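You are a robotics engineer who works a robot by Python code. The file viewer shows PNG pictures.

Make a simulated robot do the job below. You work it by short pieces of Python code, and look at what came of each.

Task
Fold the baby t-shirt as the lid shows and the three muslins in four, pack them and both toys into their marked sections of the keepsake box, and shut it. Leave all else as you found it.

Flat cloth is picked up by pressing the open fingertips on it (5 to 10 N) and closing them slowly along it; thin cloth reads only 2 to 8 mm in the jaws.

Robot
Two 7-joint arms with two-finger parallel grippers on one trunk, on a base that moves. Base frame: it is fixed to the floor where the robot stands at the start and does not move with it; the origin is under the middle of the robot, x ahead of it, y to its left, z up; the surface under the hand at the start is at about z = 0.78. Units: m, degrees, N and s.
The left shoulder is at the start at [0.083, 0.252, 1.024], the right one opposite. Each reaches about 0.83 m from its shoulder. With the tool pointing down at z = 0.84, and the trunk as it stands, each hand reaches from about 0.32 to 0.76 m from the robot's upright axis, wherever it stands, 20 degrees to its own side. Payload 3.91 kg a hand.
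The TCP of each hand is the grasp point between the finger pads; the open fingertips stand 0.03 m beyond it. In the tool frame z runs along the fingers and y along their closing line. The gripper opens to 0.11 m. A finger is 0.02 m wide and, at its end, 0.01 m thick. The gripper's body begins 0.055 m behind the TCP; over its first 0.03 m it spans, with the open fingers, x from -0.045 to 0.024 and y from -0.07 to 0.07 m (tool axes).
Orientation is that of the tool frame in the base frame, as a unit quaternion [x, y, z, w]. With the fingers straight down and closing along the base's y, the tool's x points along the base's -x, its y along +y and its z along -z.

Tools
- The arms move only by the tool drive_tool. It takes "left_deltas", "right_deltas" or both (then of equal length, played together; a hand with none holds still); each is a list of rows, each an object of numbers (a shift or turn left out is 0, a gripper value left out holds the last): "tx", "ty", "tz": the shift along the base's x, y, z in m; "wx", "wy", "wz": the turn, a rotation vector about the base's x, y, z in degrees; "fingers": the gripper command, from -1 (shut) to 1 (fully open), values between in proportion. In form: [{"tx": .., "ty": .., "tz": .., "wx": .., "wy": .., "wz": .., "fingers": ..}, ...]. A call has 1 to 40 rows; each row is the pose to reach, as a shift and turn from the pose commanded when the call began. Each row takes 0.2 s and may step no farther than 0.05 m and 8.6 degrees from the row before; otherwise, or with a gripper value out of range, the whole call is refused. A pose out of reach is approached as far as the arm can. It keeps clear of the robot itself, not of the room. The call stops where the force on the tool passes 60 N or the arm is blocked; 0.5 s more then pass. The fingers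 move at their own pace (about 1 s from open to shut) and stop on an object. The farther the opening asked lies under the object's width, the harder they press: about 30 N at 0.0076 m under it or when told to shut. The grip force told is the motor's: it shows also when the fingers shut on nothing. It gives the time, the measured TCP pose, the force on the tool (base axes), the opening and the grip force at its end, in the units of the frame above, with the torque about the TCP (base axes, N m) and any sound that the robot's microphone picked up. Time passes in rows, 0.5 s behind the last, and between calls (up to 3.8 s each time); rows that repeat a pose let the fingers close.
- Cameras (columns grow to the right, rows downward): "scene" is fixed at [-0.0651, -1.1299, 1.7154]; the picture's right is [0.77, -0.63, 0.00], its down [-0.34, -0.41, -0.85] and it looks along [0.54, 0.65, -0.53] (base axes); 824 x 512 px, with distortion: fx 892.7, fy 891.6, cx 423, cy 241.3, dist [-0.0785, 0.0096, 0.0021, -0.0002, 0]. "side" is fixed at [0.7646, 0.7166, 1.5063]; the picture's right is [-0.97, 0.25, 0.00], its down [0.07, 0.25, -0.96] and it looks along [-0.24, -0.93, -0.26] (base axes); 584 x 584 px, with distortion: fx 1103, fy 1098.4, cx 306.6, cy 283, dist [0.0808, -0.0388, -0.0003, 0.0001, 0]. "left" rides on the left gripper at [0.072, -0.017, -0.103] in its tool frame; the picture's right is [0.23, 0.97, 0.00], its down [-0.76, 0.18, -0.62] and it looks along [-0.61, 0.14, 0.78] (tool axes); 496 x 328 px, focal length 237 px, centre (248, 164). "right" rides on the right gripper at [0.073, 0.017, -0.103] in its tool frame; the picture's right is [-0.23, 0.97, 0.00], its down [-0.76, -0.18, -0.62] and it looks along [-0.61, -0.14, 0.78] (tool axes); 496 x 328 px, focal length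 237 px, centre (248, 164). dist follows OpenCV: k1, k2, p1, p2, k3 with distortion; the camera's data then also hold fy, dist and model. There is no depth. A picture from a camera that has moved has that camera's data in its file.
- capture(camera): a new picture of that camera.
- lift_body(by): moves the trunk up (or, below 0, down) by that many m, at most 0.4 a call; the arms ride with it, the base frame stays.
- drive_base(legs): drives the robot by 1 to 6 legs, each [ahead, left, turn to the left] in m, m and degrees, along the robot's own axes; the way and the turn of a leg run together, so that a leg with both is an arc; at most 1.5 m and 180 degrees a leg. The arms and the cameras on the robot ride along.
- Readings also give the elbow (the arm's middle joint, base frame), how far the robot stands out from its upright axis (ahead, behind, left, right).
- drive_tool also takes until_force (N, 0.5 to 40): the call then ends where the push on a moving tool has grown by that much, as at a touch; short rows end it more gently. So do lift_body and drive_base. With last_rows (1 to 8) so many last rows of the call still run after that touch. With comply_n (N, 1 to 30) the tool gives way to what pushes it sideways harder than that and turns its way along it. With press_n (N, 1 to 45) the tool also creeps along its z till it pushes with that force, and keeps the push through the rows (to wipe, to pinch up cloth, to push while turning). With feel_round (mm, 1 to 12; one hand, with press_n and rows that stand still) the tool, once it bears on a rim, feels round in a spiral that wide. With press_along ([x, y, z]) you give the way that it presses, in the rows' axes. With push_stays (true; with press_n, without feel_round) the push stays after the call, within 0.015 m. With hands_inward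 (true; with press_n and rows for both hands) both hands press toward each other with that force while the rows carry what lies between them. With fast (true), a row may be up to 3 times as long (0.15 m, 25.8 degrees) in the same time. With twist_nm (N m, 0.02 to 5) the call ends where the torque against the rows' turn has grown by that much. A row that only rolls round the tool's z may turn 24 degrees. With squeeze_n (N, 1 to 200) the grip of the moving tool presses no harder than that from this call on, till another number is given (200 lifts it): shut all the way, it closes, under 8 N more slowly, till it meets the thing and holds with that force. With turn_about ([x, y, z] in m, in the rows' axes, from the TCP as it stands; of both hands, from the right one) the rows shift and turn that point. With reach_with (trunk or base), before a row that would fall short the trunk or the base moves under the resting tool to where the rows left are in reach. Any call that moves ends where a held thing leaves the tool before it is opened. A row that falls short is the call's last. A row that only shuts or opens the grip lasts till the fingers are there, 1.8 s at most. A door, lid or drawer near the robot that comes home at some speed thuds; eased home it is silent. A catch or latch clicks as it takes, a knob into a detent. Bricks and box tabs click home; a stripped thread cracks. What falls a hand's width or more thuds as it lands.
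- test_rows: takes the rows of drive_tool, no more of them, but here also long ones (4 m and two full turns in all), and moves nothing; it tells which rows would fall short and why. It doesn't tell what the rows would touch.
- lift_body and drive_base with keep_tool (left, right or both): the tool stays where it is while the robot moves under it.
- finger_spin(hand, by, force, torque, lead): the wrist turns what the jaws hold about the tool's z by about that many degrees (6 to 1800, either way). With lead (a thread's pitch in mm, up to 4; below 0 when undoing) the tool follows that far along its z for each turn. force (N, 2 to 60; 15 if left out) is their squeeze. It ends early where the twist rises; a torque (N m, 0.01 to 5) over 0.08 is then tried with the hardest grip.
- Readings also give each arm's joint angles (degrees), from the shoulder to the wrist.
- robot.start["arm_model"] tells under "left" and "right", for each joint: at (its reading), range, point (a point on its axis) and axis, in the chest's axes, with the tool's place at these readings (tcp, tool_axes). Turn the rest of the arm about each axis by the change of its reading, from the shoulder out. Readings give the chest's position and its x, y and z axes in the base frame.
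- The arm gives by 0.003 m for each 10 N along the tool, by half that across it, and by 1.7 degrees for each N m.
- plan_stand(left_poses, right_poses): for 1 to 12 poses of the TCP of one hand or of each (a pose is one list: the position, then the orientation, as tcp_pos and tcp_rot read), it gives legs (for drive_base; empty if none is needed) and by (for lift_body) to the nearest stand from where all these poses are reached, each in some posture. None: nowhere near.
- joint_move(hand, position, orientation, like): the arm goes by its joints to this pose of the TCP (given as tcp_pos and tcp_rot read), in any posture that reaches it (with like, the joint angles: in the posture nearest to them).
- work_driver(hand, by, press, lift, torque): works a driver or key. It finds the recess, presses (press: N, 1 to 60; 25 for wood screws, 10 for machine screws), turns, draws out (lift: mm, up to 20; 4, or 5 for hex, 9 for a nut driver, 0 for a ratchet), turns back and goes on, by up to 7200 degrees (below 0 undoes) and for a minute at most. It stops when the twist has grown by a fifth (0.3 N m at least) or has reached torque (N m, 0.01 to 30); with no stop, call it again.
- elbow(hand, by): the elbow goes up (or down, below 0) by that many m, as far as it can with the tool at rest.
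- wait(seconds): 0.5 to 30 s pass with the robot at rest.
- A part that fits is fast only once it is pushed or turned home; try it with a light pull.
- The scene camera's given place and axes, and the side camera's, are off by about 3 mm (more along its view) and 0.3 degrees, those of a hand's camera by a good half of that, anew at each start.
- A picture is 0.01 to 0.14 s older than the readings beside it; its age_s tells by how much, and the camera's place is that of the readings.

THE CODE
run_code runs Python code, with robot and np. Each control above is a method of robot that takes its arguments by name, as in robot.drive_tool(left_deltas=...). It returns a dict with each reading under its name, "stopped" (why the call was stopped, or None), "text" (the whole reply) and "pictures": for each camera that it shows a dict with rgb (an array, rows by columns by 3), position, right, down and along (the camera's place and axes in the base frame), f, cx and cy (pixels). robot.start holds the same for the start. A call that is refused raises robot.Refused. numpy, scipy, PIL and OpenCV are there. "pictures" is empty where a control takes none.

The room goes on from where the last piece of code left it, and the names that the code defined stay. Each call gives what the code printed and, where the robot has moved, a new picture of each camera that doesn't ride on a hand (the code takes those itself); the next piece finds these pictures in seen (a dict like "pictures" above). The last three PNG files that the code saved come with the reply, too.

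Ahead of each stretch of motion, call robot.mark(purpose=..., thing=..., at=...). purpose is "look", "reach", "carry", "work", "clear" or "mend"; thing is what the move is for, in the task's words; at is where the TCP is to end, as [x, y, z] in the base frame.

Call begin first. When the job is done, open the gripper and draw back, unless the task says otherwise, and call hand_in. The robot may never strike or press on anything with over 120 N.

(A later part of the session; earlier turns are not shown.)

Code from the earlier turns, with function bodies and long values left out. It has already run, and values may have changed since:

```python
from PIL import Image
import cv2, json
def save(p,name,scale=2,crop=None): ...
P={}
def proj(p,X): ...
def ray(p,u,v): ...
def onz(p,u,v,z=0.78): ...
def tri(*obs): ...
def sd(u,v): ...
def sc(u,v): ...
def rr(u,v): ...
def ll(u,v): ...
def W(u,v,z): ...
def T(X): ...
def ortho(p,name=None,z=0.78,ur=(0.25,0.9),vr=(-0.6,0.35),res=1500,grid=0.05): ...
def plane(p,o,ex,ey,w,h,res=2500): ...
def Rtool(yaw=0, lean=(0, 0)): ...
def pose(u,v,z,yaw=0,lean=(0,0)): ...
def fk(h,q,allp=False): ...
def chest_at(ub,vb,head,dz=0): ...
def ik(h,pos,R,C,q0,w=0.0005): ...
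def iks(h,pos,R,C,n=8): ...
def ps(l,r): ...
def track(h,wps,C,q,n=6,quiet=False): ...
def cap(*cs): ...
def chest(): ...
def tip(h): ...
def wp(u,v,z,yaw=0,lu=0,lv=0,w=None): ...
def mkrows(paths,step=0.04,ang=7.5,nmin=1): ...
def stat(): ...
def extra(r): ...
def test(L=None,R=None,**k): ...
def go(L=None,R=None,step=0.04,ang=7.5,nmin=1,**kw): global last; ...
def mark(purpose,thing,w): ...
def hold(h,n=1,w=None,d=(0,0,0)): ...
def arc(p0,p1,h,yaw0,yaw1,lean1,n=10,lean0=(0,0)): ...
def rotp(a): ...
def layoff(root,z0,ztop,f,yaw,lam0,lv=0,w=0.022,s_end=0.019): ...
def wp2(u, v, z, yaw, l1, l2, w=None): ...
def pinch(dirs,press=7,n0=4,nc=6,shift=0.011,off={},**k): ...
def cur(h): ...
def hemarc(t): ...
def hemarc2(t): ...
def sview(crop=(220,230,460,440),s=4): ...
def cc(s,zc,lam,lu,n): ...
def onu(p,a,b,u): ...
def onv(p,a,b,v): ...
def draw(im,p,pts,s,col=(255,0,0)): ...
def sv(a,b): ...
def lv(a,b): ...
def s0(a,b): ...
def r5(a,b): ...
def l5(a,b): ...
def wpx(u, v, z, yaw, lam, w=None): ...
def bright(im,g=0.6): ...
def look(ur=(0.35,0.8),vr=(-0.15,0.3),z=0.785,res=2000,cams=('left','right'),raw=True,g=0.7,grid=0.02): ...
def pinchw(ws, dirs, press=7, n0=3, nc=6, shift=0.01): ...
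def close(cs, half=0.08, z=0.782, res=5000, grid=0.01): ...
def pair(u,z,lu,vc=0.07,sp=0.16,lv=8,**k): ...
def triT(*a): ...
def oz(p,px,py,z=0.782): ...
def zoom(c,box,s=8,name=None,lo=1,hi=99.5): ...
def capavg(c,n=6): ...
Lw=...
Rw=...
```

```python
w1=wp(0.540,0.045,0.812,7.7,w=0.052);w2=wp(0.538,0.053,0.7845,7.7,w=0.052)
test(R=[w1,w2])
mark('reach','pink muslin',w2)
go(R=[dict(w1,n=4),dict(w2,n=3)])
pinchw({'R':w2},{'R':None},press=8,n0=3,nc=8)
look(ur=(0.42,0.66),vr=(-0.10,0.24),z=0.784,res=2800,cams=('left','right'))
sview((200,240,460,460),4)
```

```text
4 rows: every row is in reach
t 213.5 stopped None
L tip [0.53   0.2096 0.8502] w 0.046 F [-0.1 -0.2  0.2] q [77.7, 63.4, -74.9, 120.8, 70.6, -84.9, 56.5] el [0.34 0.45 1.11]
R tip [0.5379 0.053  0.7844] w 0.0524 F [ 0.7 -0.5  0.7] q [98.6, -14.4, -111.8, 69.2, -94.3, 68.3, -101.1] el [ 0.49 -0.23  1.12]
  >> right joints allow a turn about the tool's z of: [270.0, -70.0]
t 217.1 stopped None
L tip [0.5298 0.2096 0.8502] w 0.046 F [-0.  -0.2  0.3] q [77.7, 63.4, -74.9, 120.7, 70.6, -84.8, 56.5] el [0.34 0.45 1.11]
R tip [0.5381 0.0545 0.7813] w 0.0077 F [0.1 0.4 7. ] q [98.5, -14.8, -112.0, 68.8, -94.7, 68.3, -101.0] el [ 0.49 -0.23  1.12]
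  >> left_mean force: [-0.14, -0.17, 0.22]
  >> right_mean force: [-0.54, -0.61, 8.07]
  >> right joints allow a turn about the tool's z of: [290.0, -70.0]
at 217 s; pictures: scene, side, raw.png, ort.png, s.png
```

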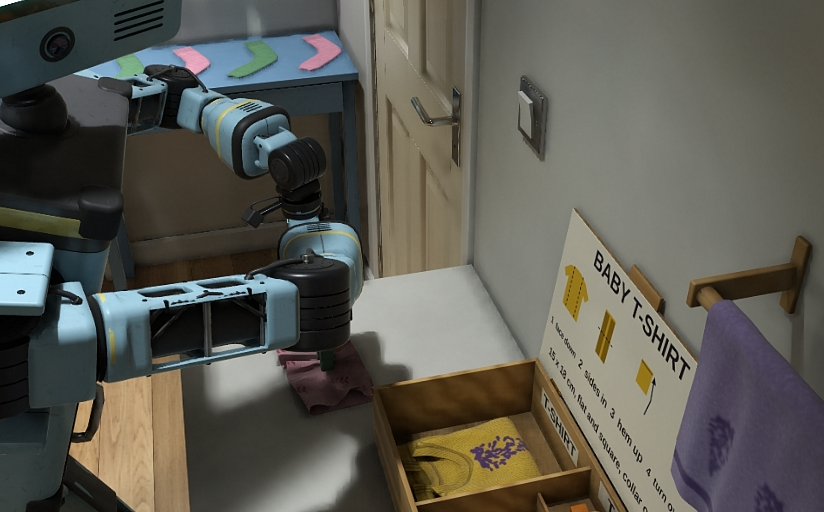

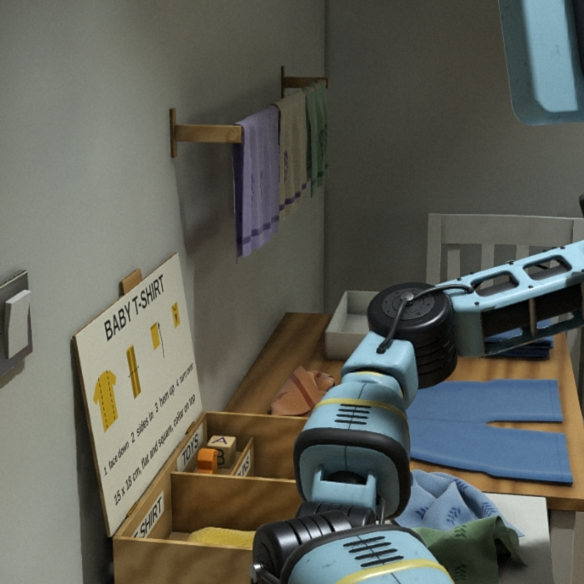

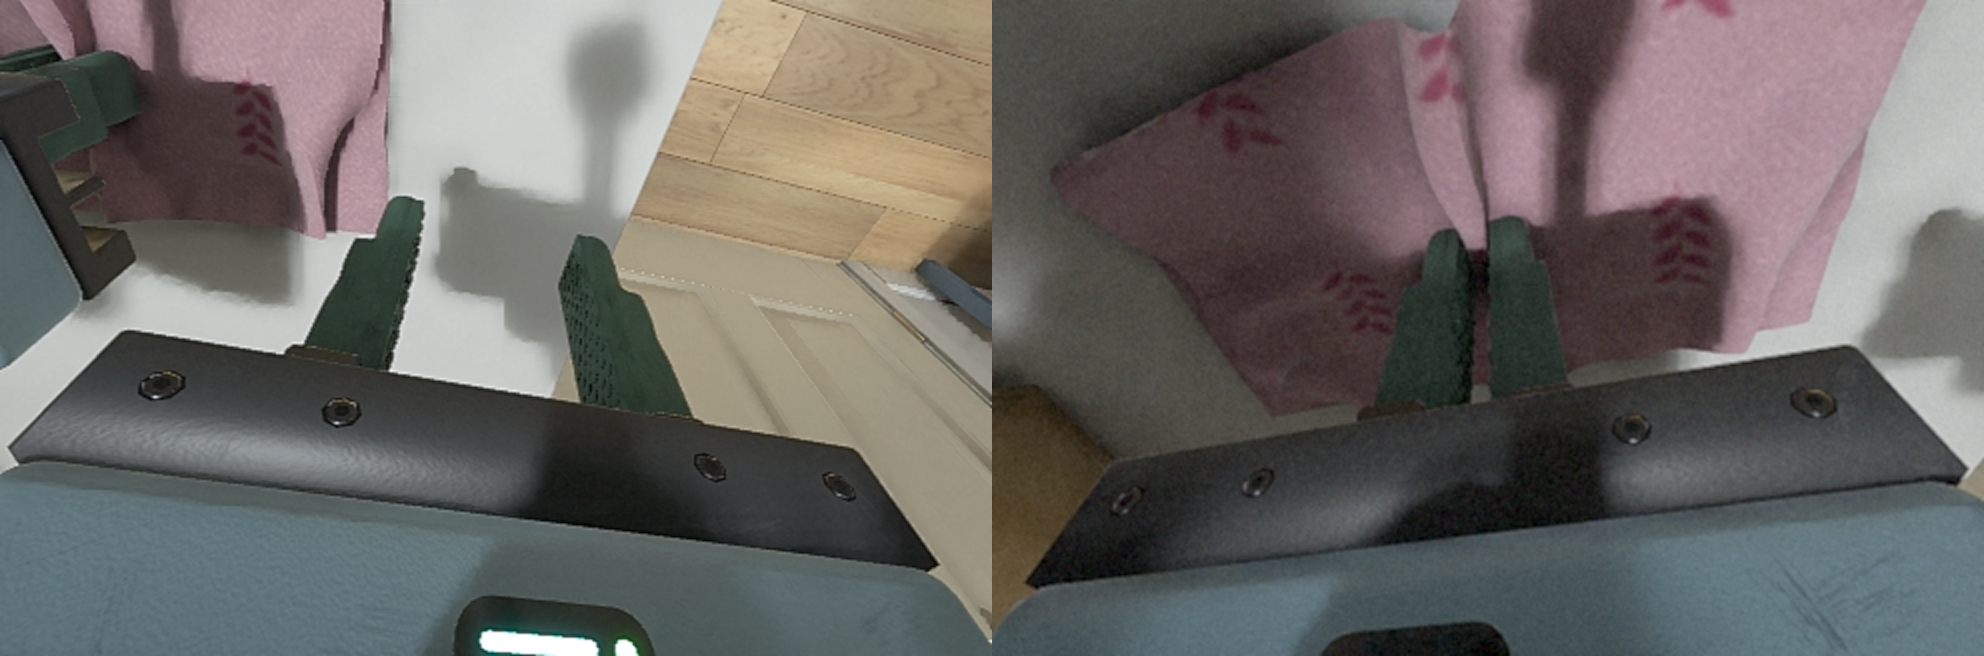

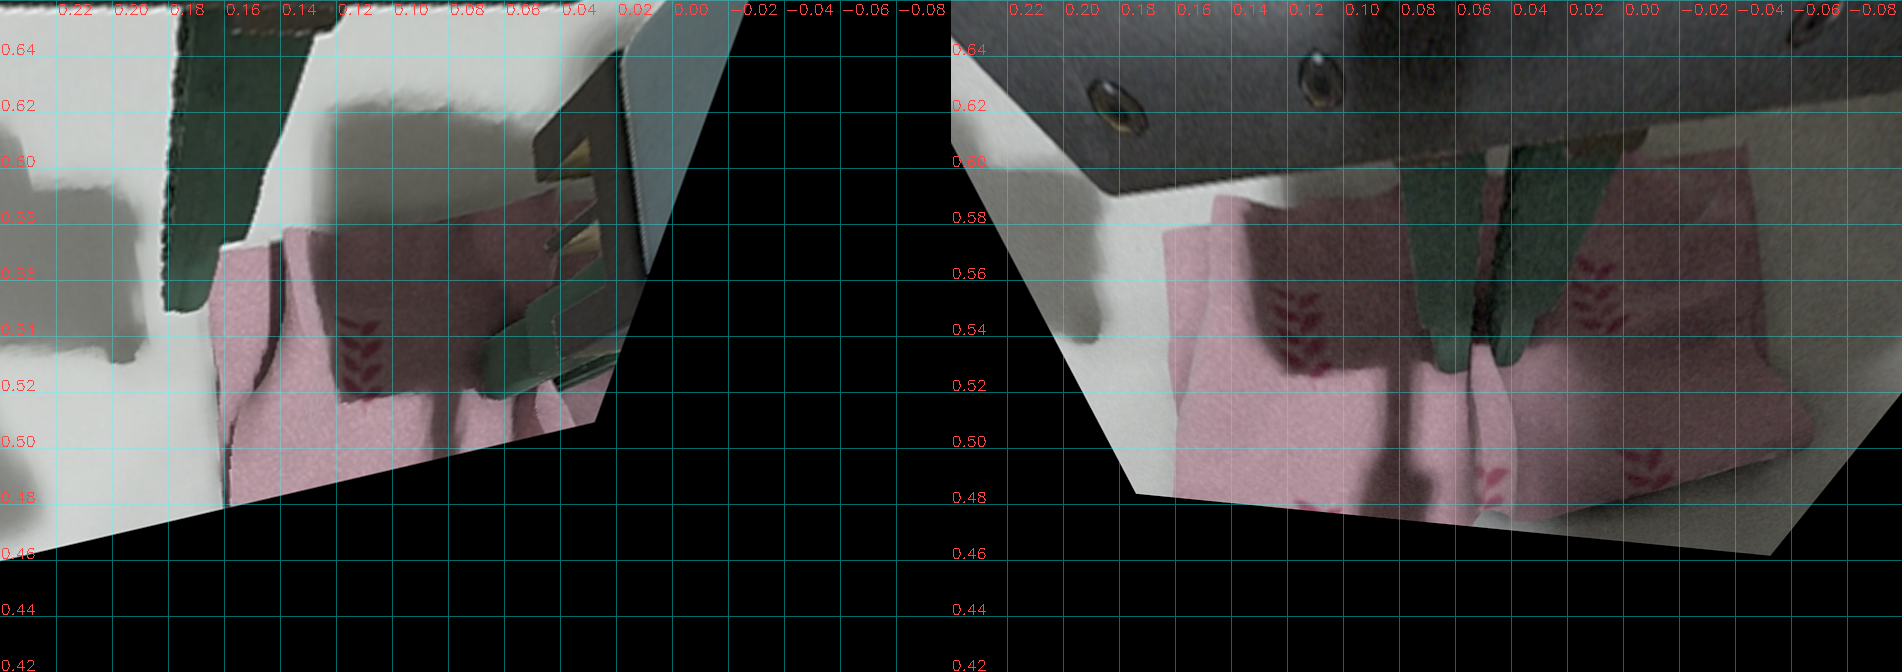

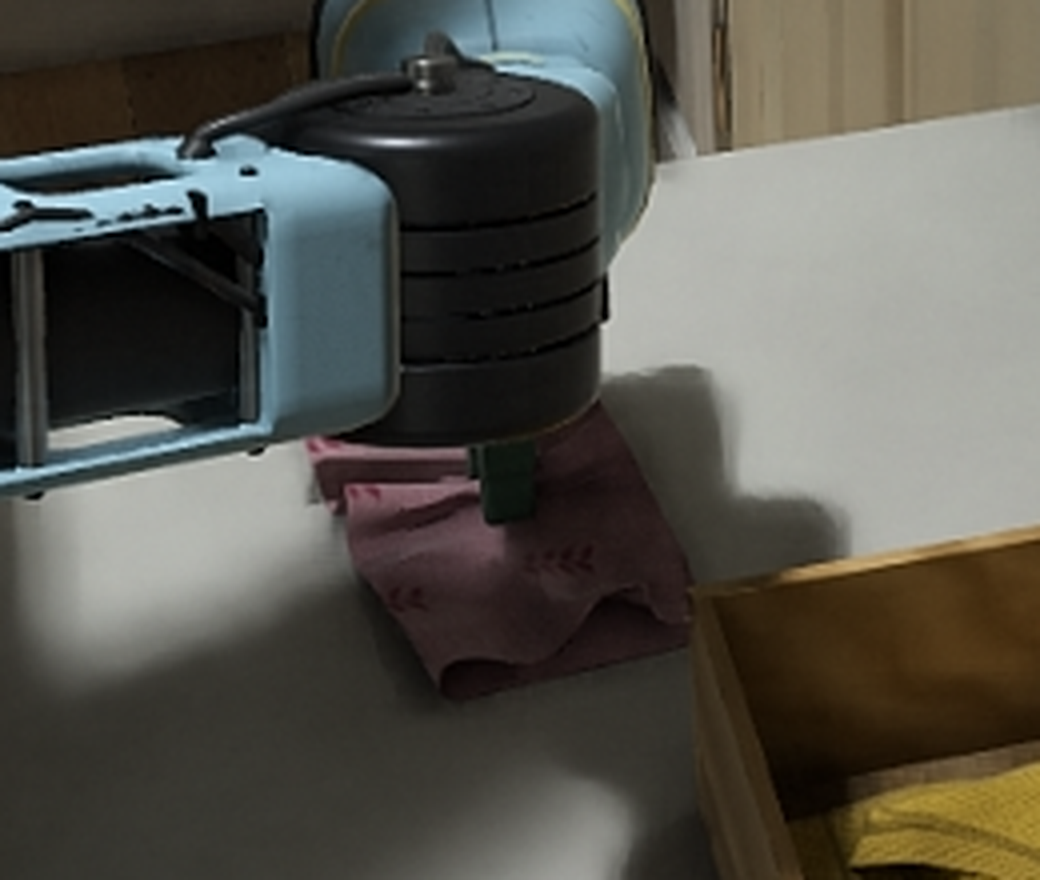

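```python
Rw=[dict(wp(0.538,0.053,0.84,7),n=3),dict(wp(0.538,0.045,0.915,4),n=3)]
mark('carry','pink muslin',Rw[-1])
go(R=Rw)
capavg('scene',3);capavg('right',3);cap('left')
Image.fromarray(bright(np.hstack([cv2.resize(P[c]['rgb'],(992,656),interpolation=cv2.INTER_CUBIC) for c in ('left','right')]))).save('raw.png')
zoom('scene',(250,270,400,420),6,'s.png')
```

```text
t 218.6 stopped None
L tip [0.53   0.2096 0.8503] w 0.046 F [-0.  -0.1 -0.1] q [77.7, 63.4, -74.9, 120.7, 70.6, -84.8, 56.5] el [0.34 0.45 1.11]
R tip [0.5384 0.0429 0.914 ] w 0.0033 F [-0.2  0.   0. ] q [111.4, -9.0, -101.7, 81.2, -86.7, 78.2, -94.8] el [ 0.51 -0.26  1.19]
  >> right joints allow a turn about the tool's z of: [270.0, -70.0]
at 219 s; pictures: scene, side, raw.png, s.png
```

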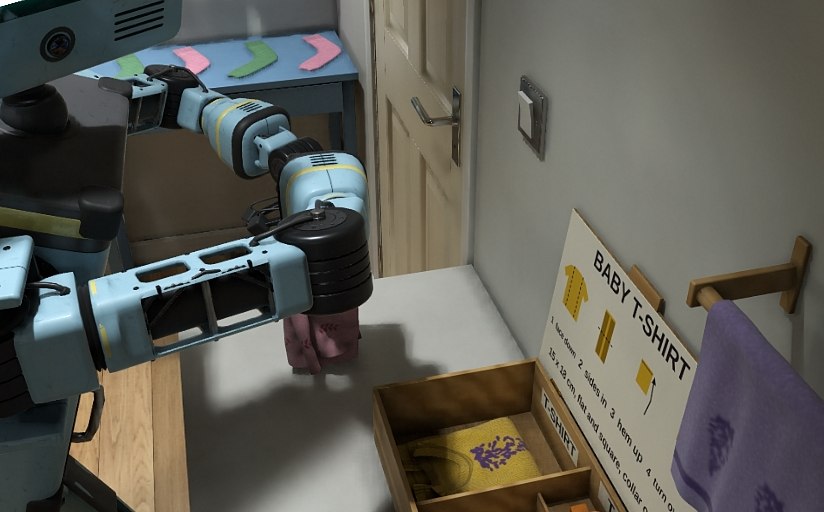

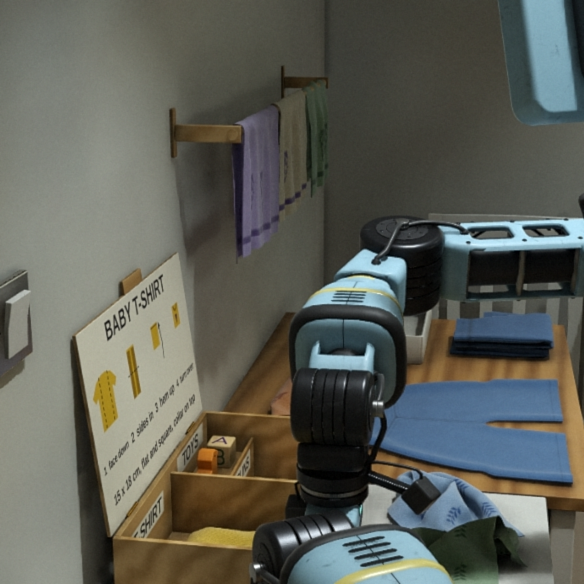

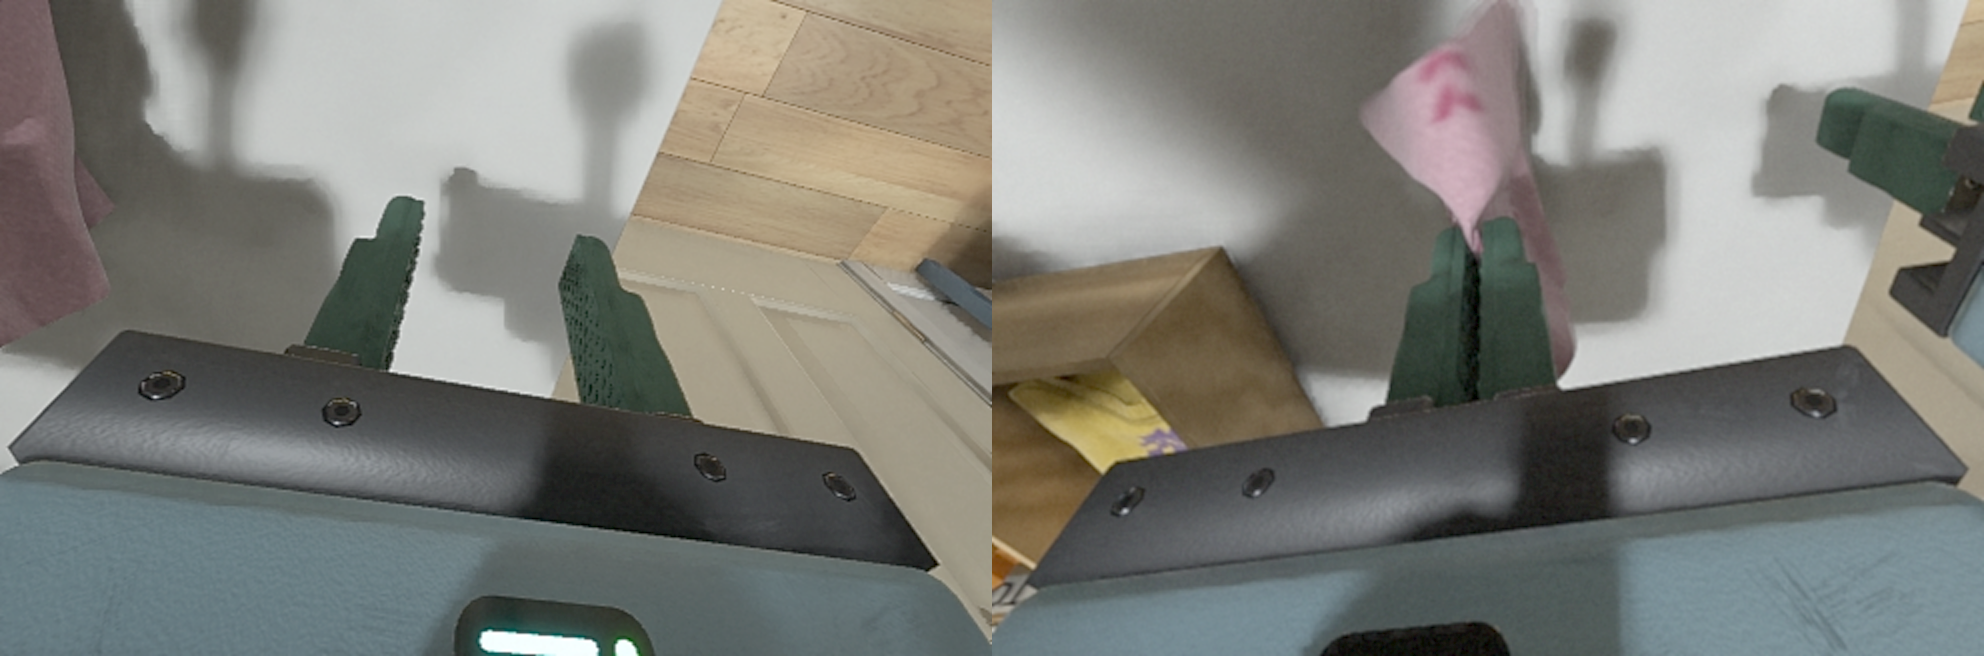

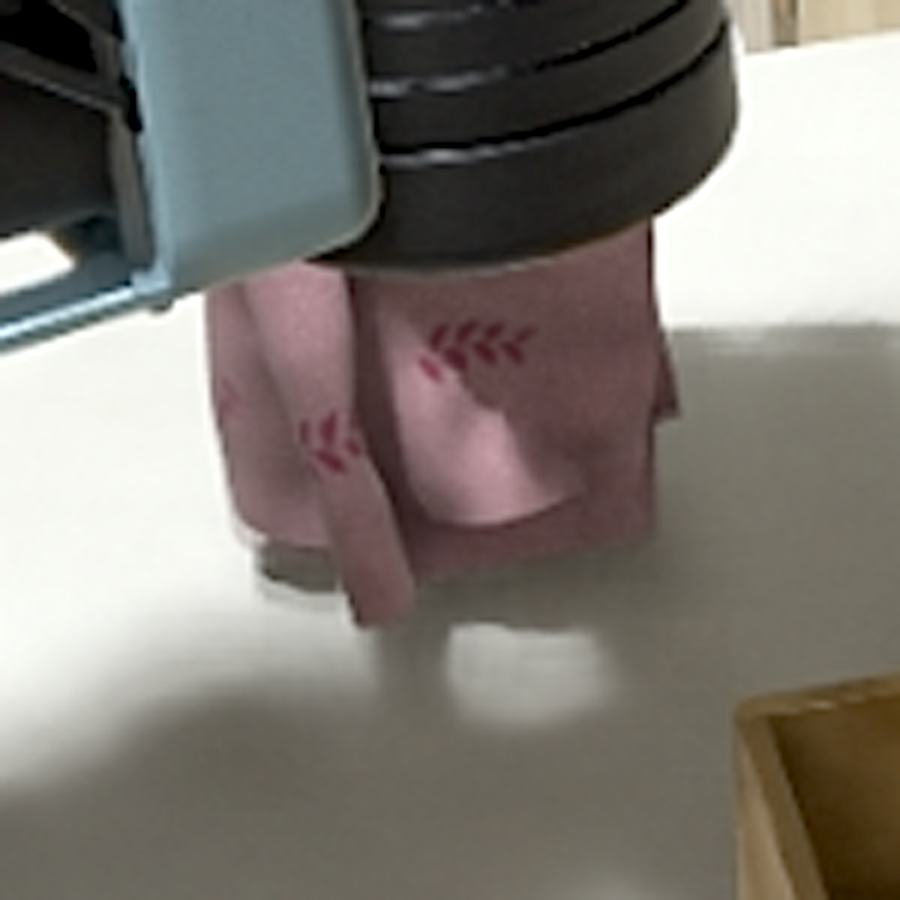

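```python
Rw=[wp(0.56,-0.04,1.0,2),wp(0.61,-0.18,1.035,0),wp(0.655,-0.36,1.035,0),wp(0.665,-0.45,1.02,0),dict(wp(0.665,-0.485,0.96,0),n=3)]
dr=[dict(wp(0.665,-0.497,0.905,0,0,5),n=3),dict(wp(0.665,-0.470,0.880,0,0,10),n=2),dict(wp(0.665,-0.44,0.852,0,0,15),n=2),dict(wp(0.665,-0.415,0.828,0,0,20),n=2),dict(wp(0.665,-0.40,0.814,0,0,22),n=2)]
test(R=Rw+dr)
```

```text
30 rows: every row is in reach
at 221 s; pictures: scene, side
```

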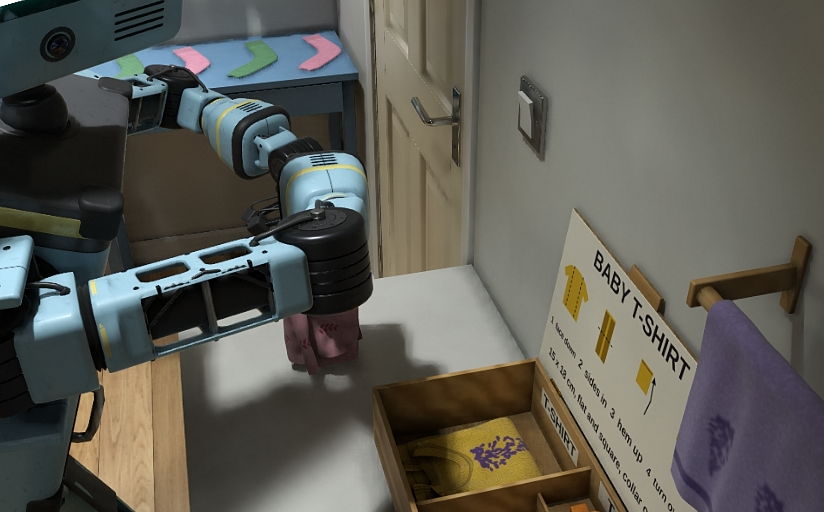

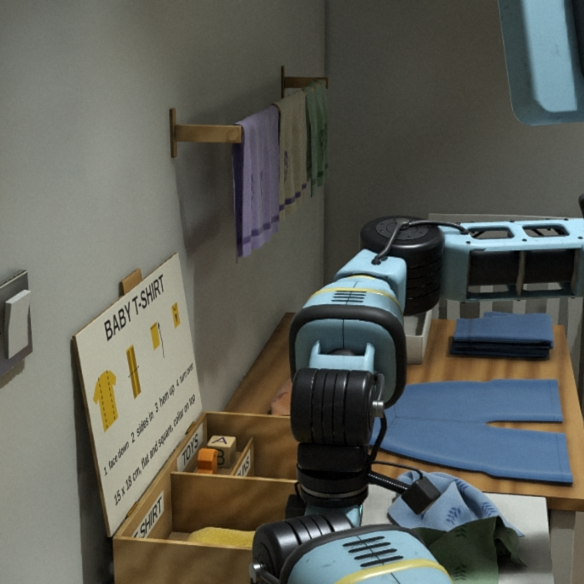

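```python
mark('carry','pink muslin',dr[-1])
go(R=Rw[:4],step=0.035)
capavg('scene',1);capavg('right',1);cap('side')
save(P['right'],'r.png',2)
zoom('side',(170,330,370,530),4,'s.png')
```

```text
t 224.8 stopped None
L tip [0.53   0.2096 0.8502] w 0.046 F [0.  0.1 0.3] q [78.6, 63.5, -76.1, 120.7, 70.7, -84.3, 56.6] el [0.34 0.45 1.11]
R tip [ 0.6647 -0.4497  1.0201] w 0.0033 F [-0.1 -0.4 -0.2] q [120.7, 55.1, -97.4, 89.5, -84.0, 91.4, -146.4] el [ 0.39 -0.6   1.23]
  >> right joints allow a turn about the tool's z of: [320.0, -20.0]
at 225 s; pictures: scene, side, r.png, s.png
```

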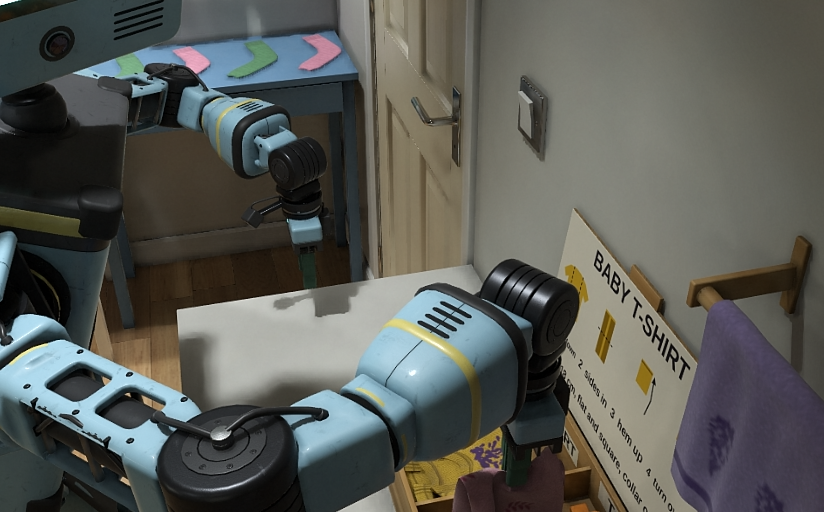

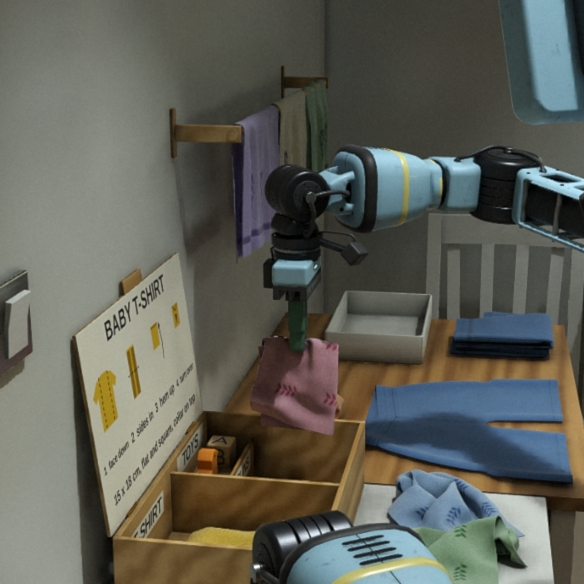

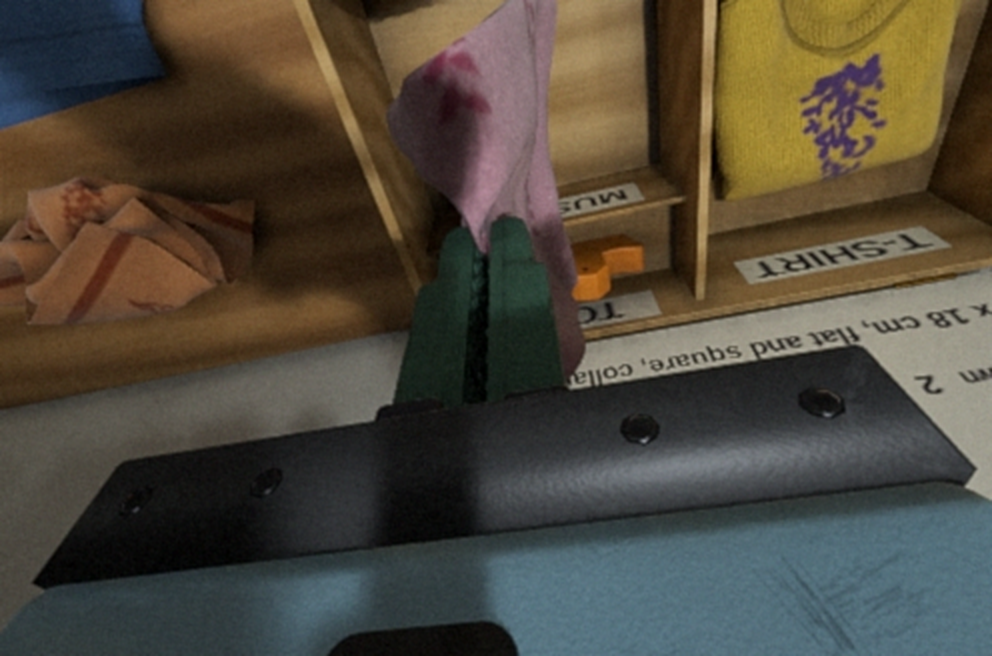

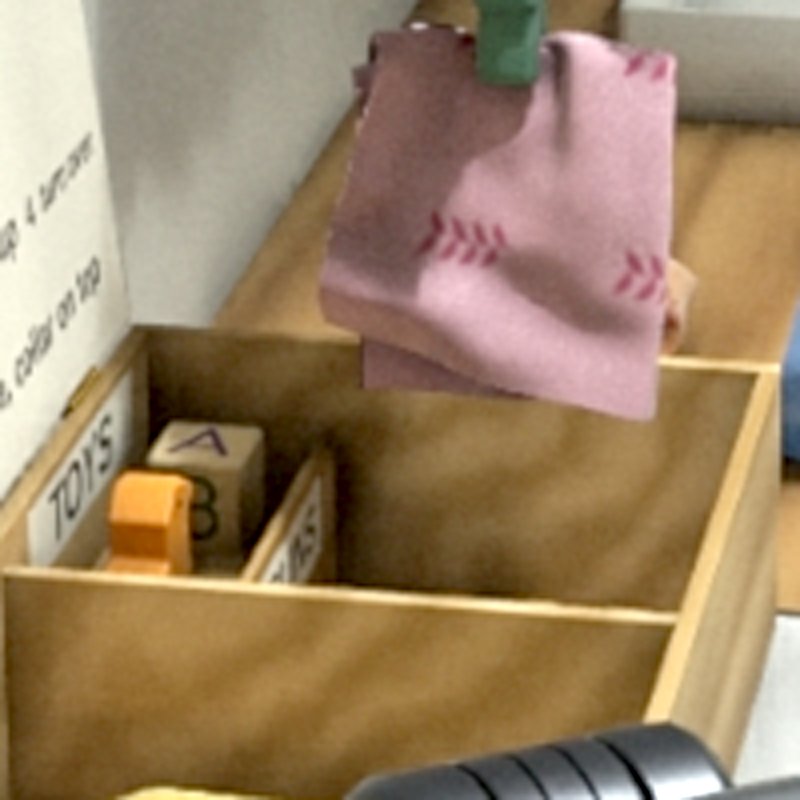

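```python
Rw=[dict(wp(0.665,-0.478,0.96,0),n=3)]+[dict(wp(0.665,-0.494,0.905,0,0,5),n=3),dict(wp(0.665,-0.468,0.882,0,0,10),n=2),dict(wp(0.665,-0.44,0.854,0,0,15),n=2),dict(wp(0.665,-0.415,0.830,0,0,20),n=2),dict(wp(0.665,-0.40,0.816,0,0,21),n=2)]
go(R=Rw)
look(ur=(0.55,0.80),vr=(-0.56,-0.30),z=0.792,res=3000,cams=('right',))
cap('side');zoom('side',(170,330,370,530),4,'s.png')
```

```text
t 230.5 stopped None
L tip [0.5301 0.2098 0.8502] w 0.046 F [-0.2  0.4  0.2] q [78.9, 63.6, -75.9, 120.9, 70.9, -84.5, 56.7] el [0.34 0.45 1.11]
R tip [ 0.665  -0.399   0.8157] w 0.0033 F [ 0.5 -0.6  0.9] q [104.8, 36.6, -111.7, 85.8, -106.5, 81.0, -125.2] el [ 0.46 -0.52  1.15]
  >> right joints allow a turn about the tool's z of: [330.0, -40.0]
at 231 s; pictures: scene, side, raw.png, ort.png, s.png
```

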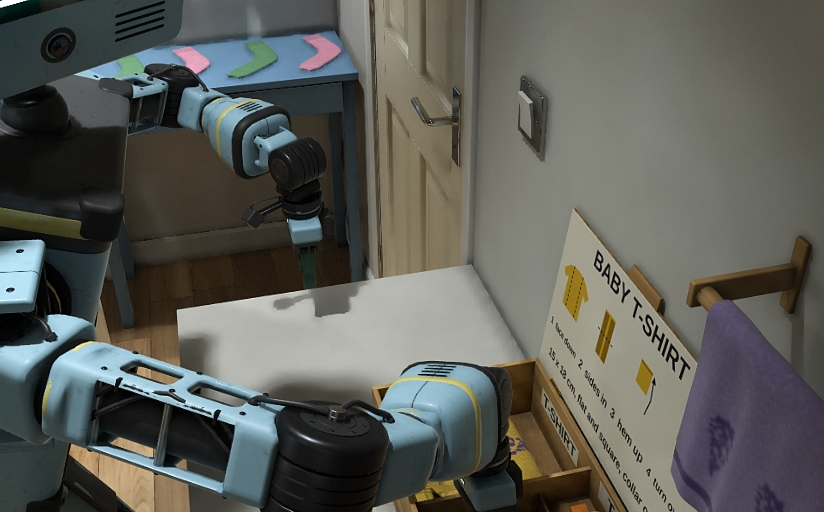

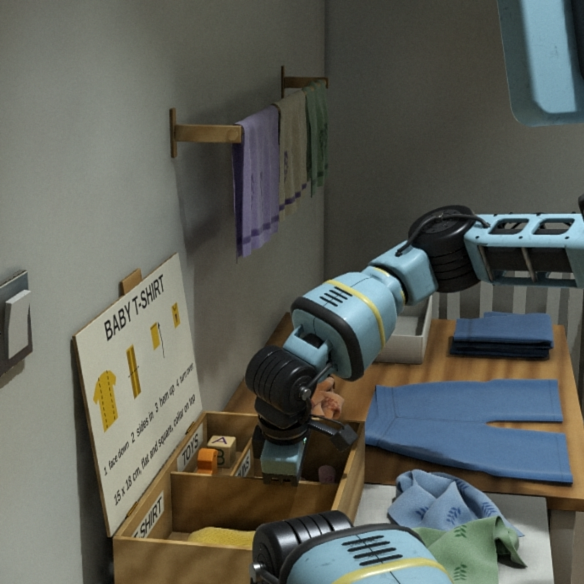

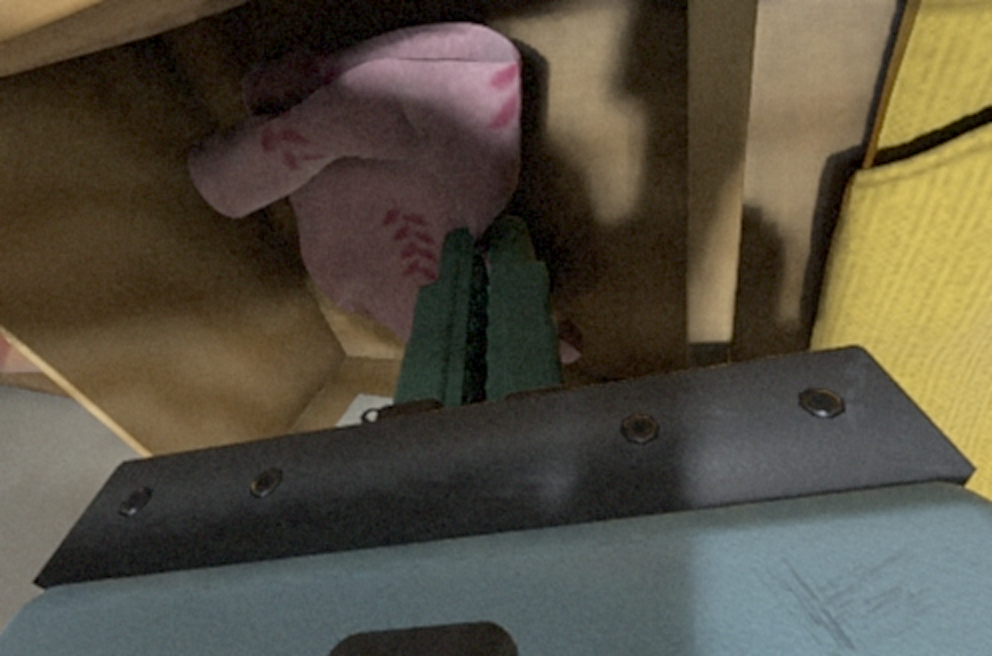

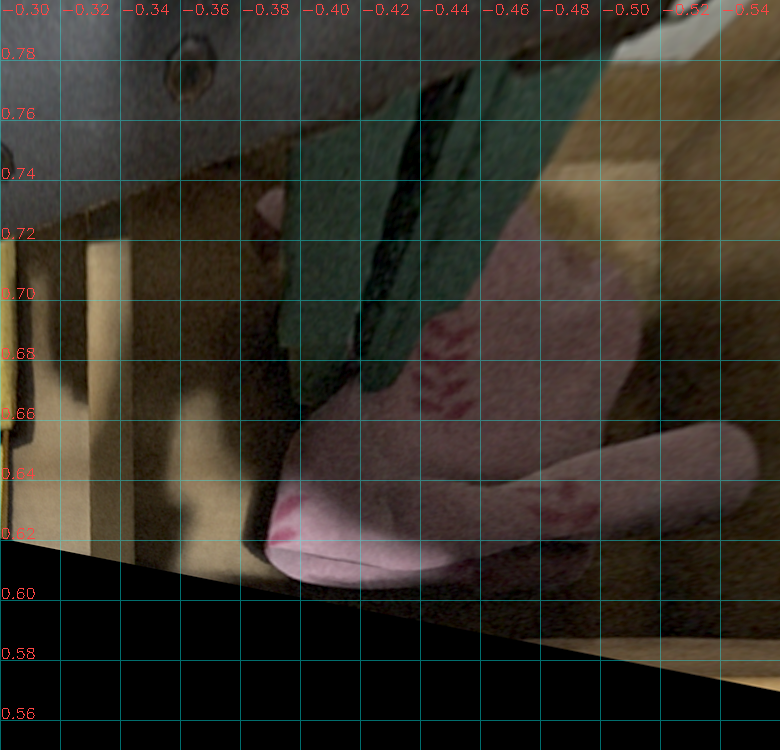

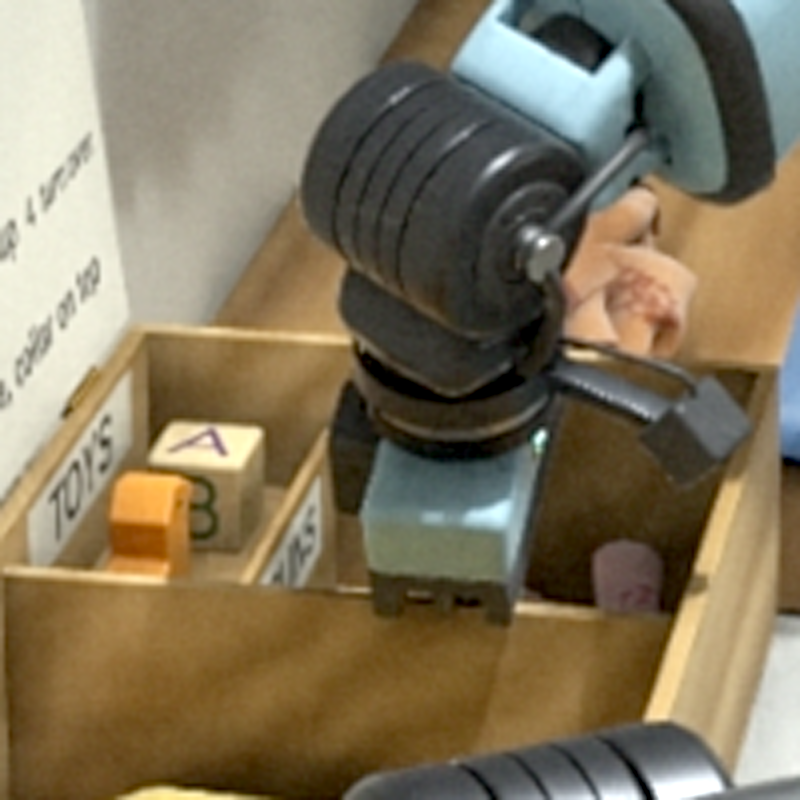

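```python
Rw=[dict(wp(0.665,-0.40,0.816,0,0,21,w=0.015),n=2),dict(wp(0.665,-0.388,0.848,0,0,19,w=0.016),n=3),dict(wp(0.665,-0.41,0.90,0,0,5,w=0.016),n=3)]
mark('clear','pink muslin',Rw[-1])
go(R=Rw)
capavg('right',3)
save(P['right'],'raw.png',2)
Image.fromarray(bright(ortho(P['right'],z=0.795,ur=(0.55,0.80),vr=(-0.56,-0.30),res=3000,grid=0.02),0.6)).save('ort.png')
cap('side');zoom('side',(170,330,370,530),4,'s.png')
```

```text
t 232.7 stopped None
L tip [0.5297 0.2095 0.8503] w 0.046 F [0.1 0.3 0. ] q [78.9, 63.6, -75.9, 120.9, 70.9, -84.5, 56.7] el [0.34 0.45 1.11]
R tip [ 0.6646 -0.4107  0.9007] w 0.0154 F [ 0.2 -0.4  0.2] q [110.7, 49.0, -103.0, 91.9, -94.2, 80.5, -136.8] el [ 0.42 -0.57  1.19]
  >> right joints allow a turn about the tool's z of: [310.0, -30.0]
at 233 s; pictures: scene, side, raw.png, ort.png, s.png
```

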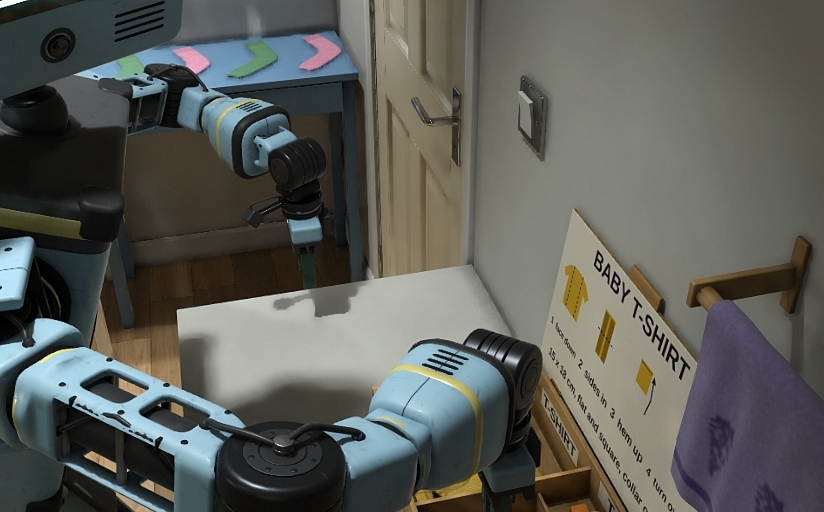

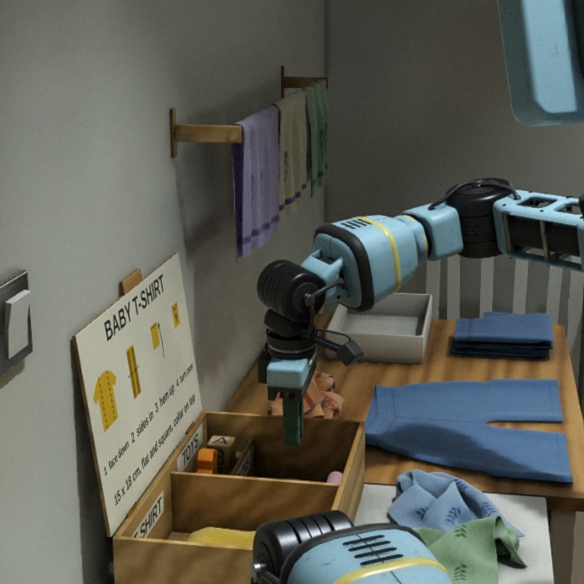

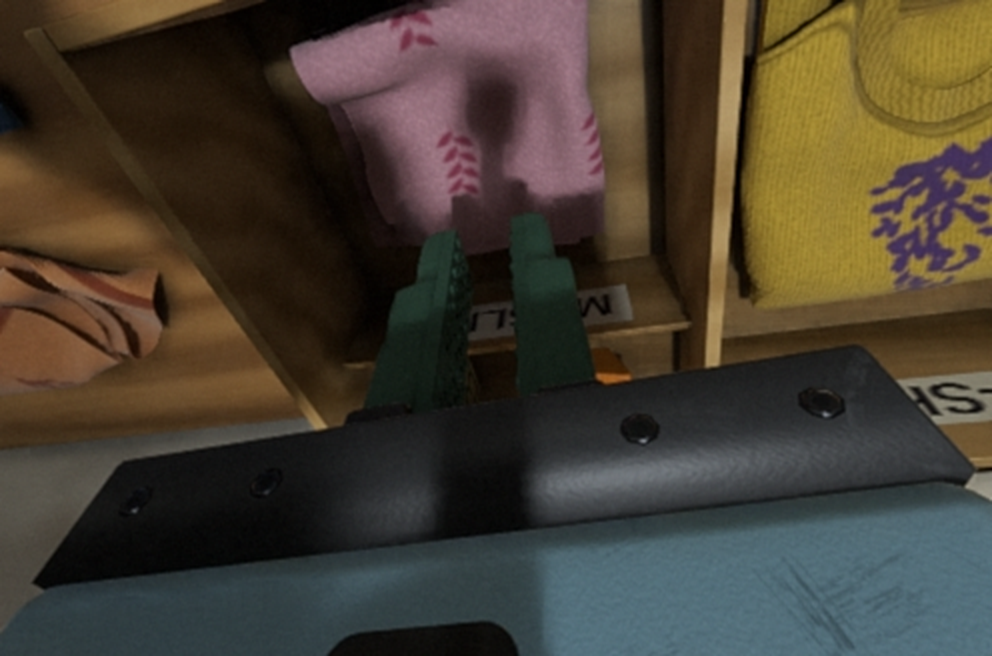

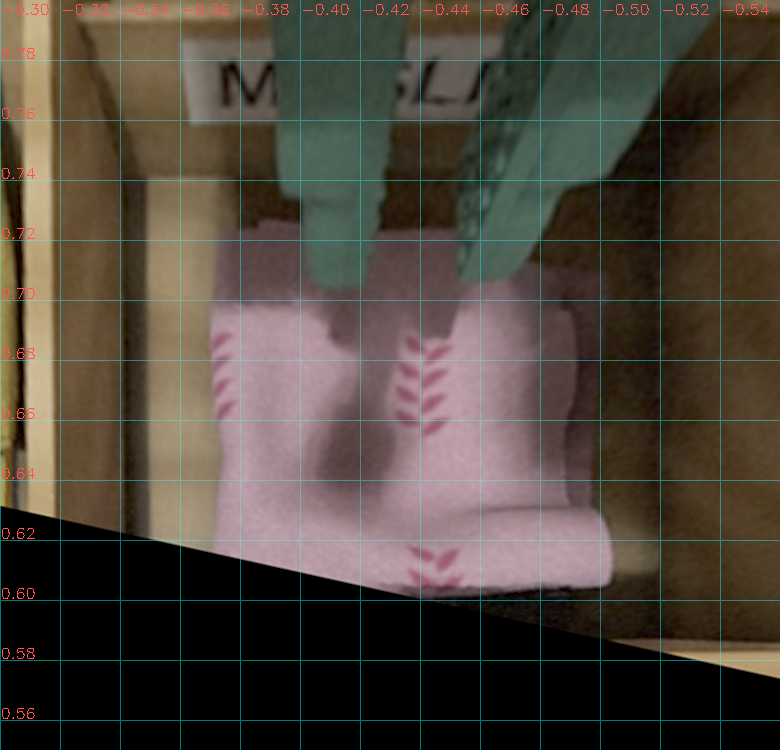

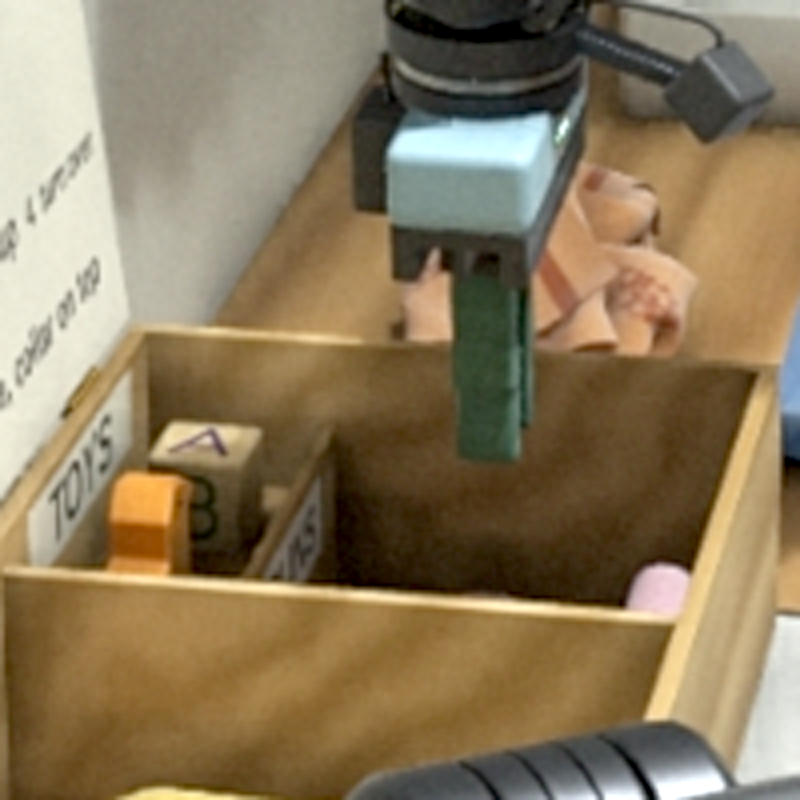

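```python
sd=P['side'];r=P['right']
print(triT((sd,335,471),(r,155,38)))
print(triT((sd,328,478),(r,163,51)),triT((sd,341,474),(r,146,25)))
for v in (-0.47,-0.48,-0.49): print(np.round(T(onv(sd,335,471,v)),3),np.round(T(onv(sd,292,479,v)),3))
```

```text
(array([ 0.6141, -0.4862,  0.8203]), [0.0004, 0.0004])
(array([ 0.6261, -0.4909,  0.8062]), [0.0014, 0.0014]) (array([ 0.6053, -0.4923,  0.8134]), [0.0005, 0.0005])
[ 0.753 -0.168  0.828] [ 0.81  -0.141  0.81 ]
[ 0.758 -0.176  0.823] [ 0.816 -0.149  0.805]
[ 0.764 -0.184  0.818] [ 0.822 -0.158  0.8  ]
at 233 s; pictures: none, as the robot has not moved
```

```python
Rw=[dict(wp(0.628,-0.470,0.84,0,5,15,w=0.0),n=4),dict(wp(0.616,-0.474,0.797,0,5,15),n=4),dict(wp(0.616,-0.474,0.797,0,5,15),n=1),dict(wp(0.625,-0.46,0.87,0,5,10),n=3)]
R2=[wp(0.60,-0.43,0.94,0,3,3),wp(0.47,-0.37,0.95,0,12,0,w=0.05)]
test(R=Rw+R2)
mark('work','pink muslin',Rw[1])
go(R=Rw)
cap('right','side');save(P['right'],'raw.png',2);zoom('side',(170,330,370,530),4,'s.png')
```

```text
18 rows: every row is in reach
t 235.6 stopped None
L tip [0.53   0.2098 0.85  ] w 0.046 F [0.1 0.3 0.1] q [78.9, 63.6, -75.9, 120.9, 70.9, -84.5, 56.7] el [0.34 0.45 1.11]
R tip [ 0.6245 -0.4599  0.8697] w 0.0 F [ 0.2 -0.1  1.2] q [109.0, 53.3, -106.5, 93.8, -96.4, 83.3, -138.2] el [ 0.4  -0.59  1.18]
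  >> right joints allow a turn about the tool's z of: [310.0, -30.0]
at 236 s; pictures: scene, side, raw.png, s.png
```

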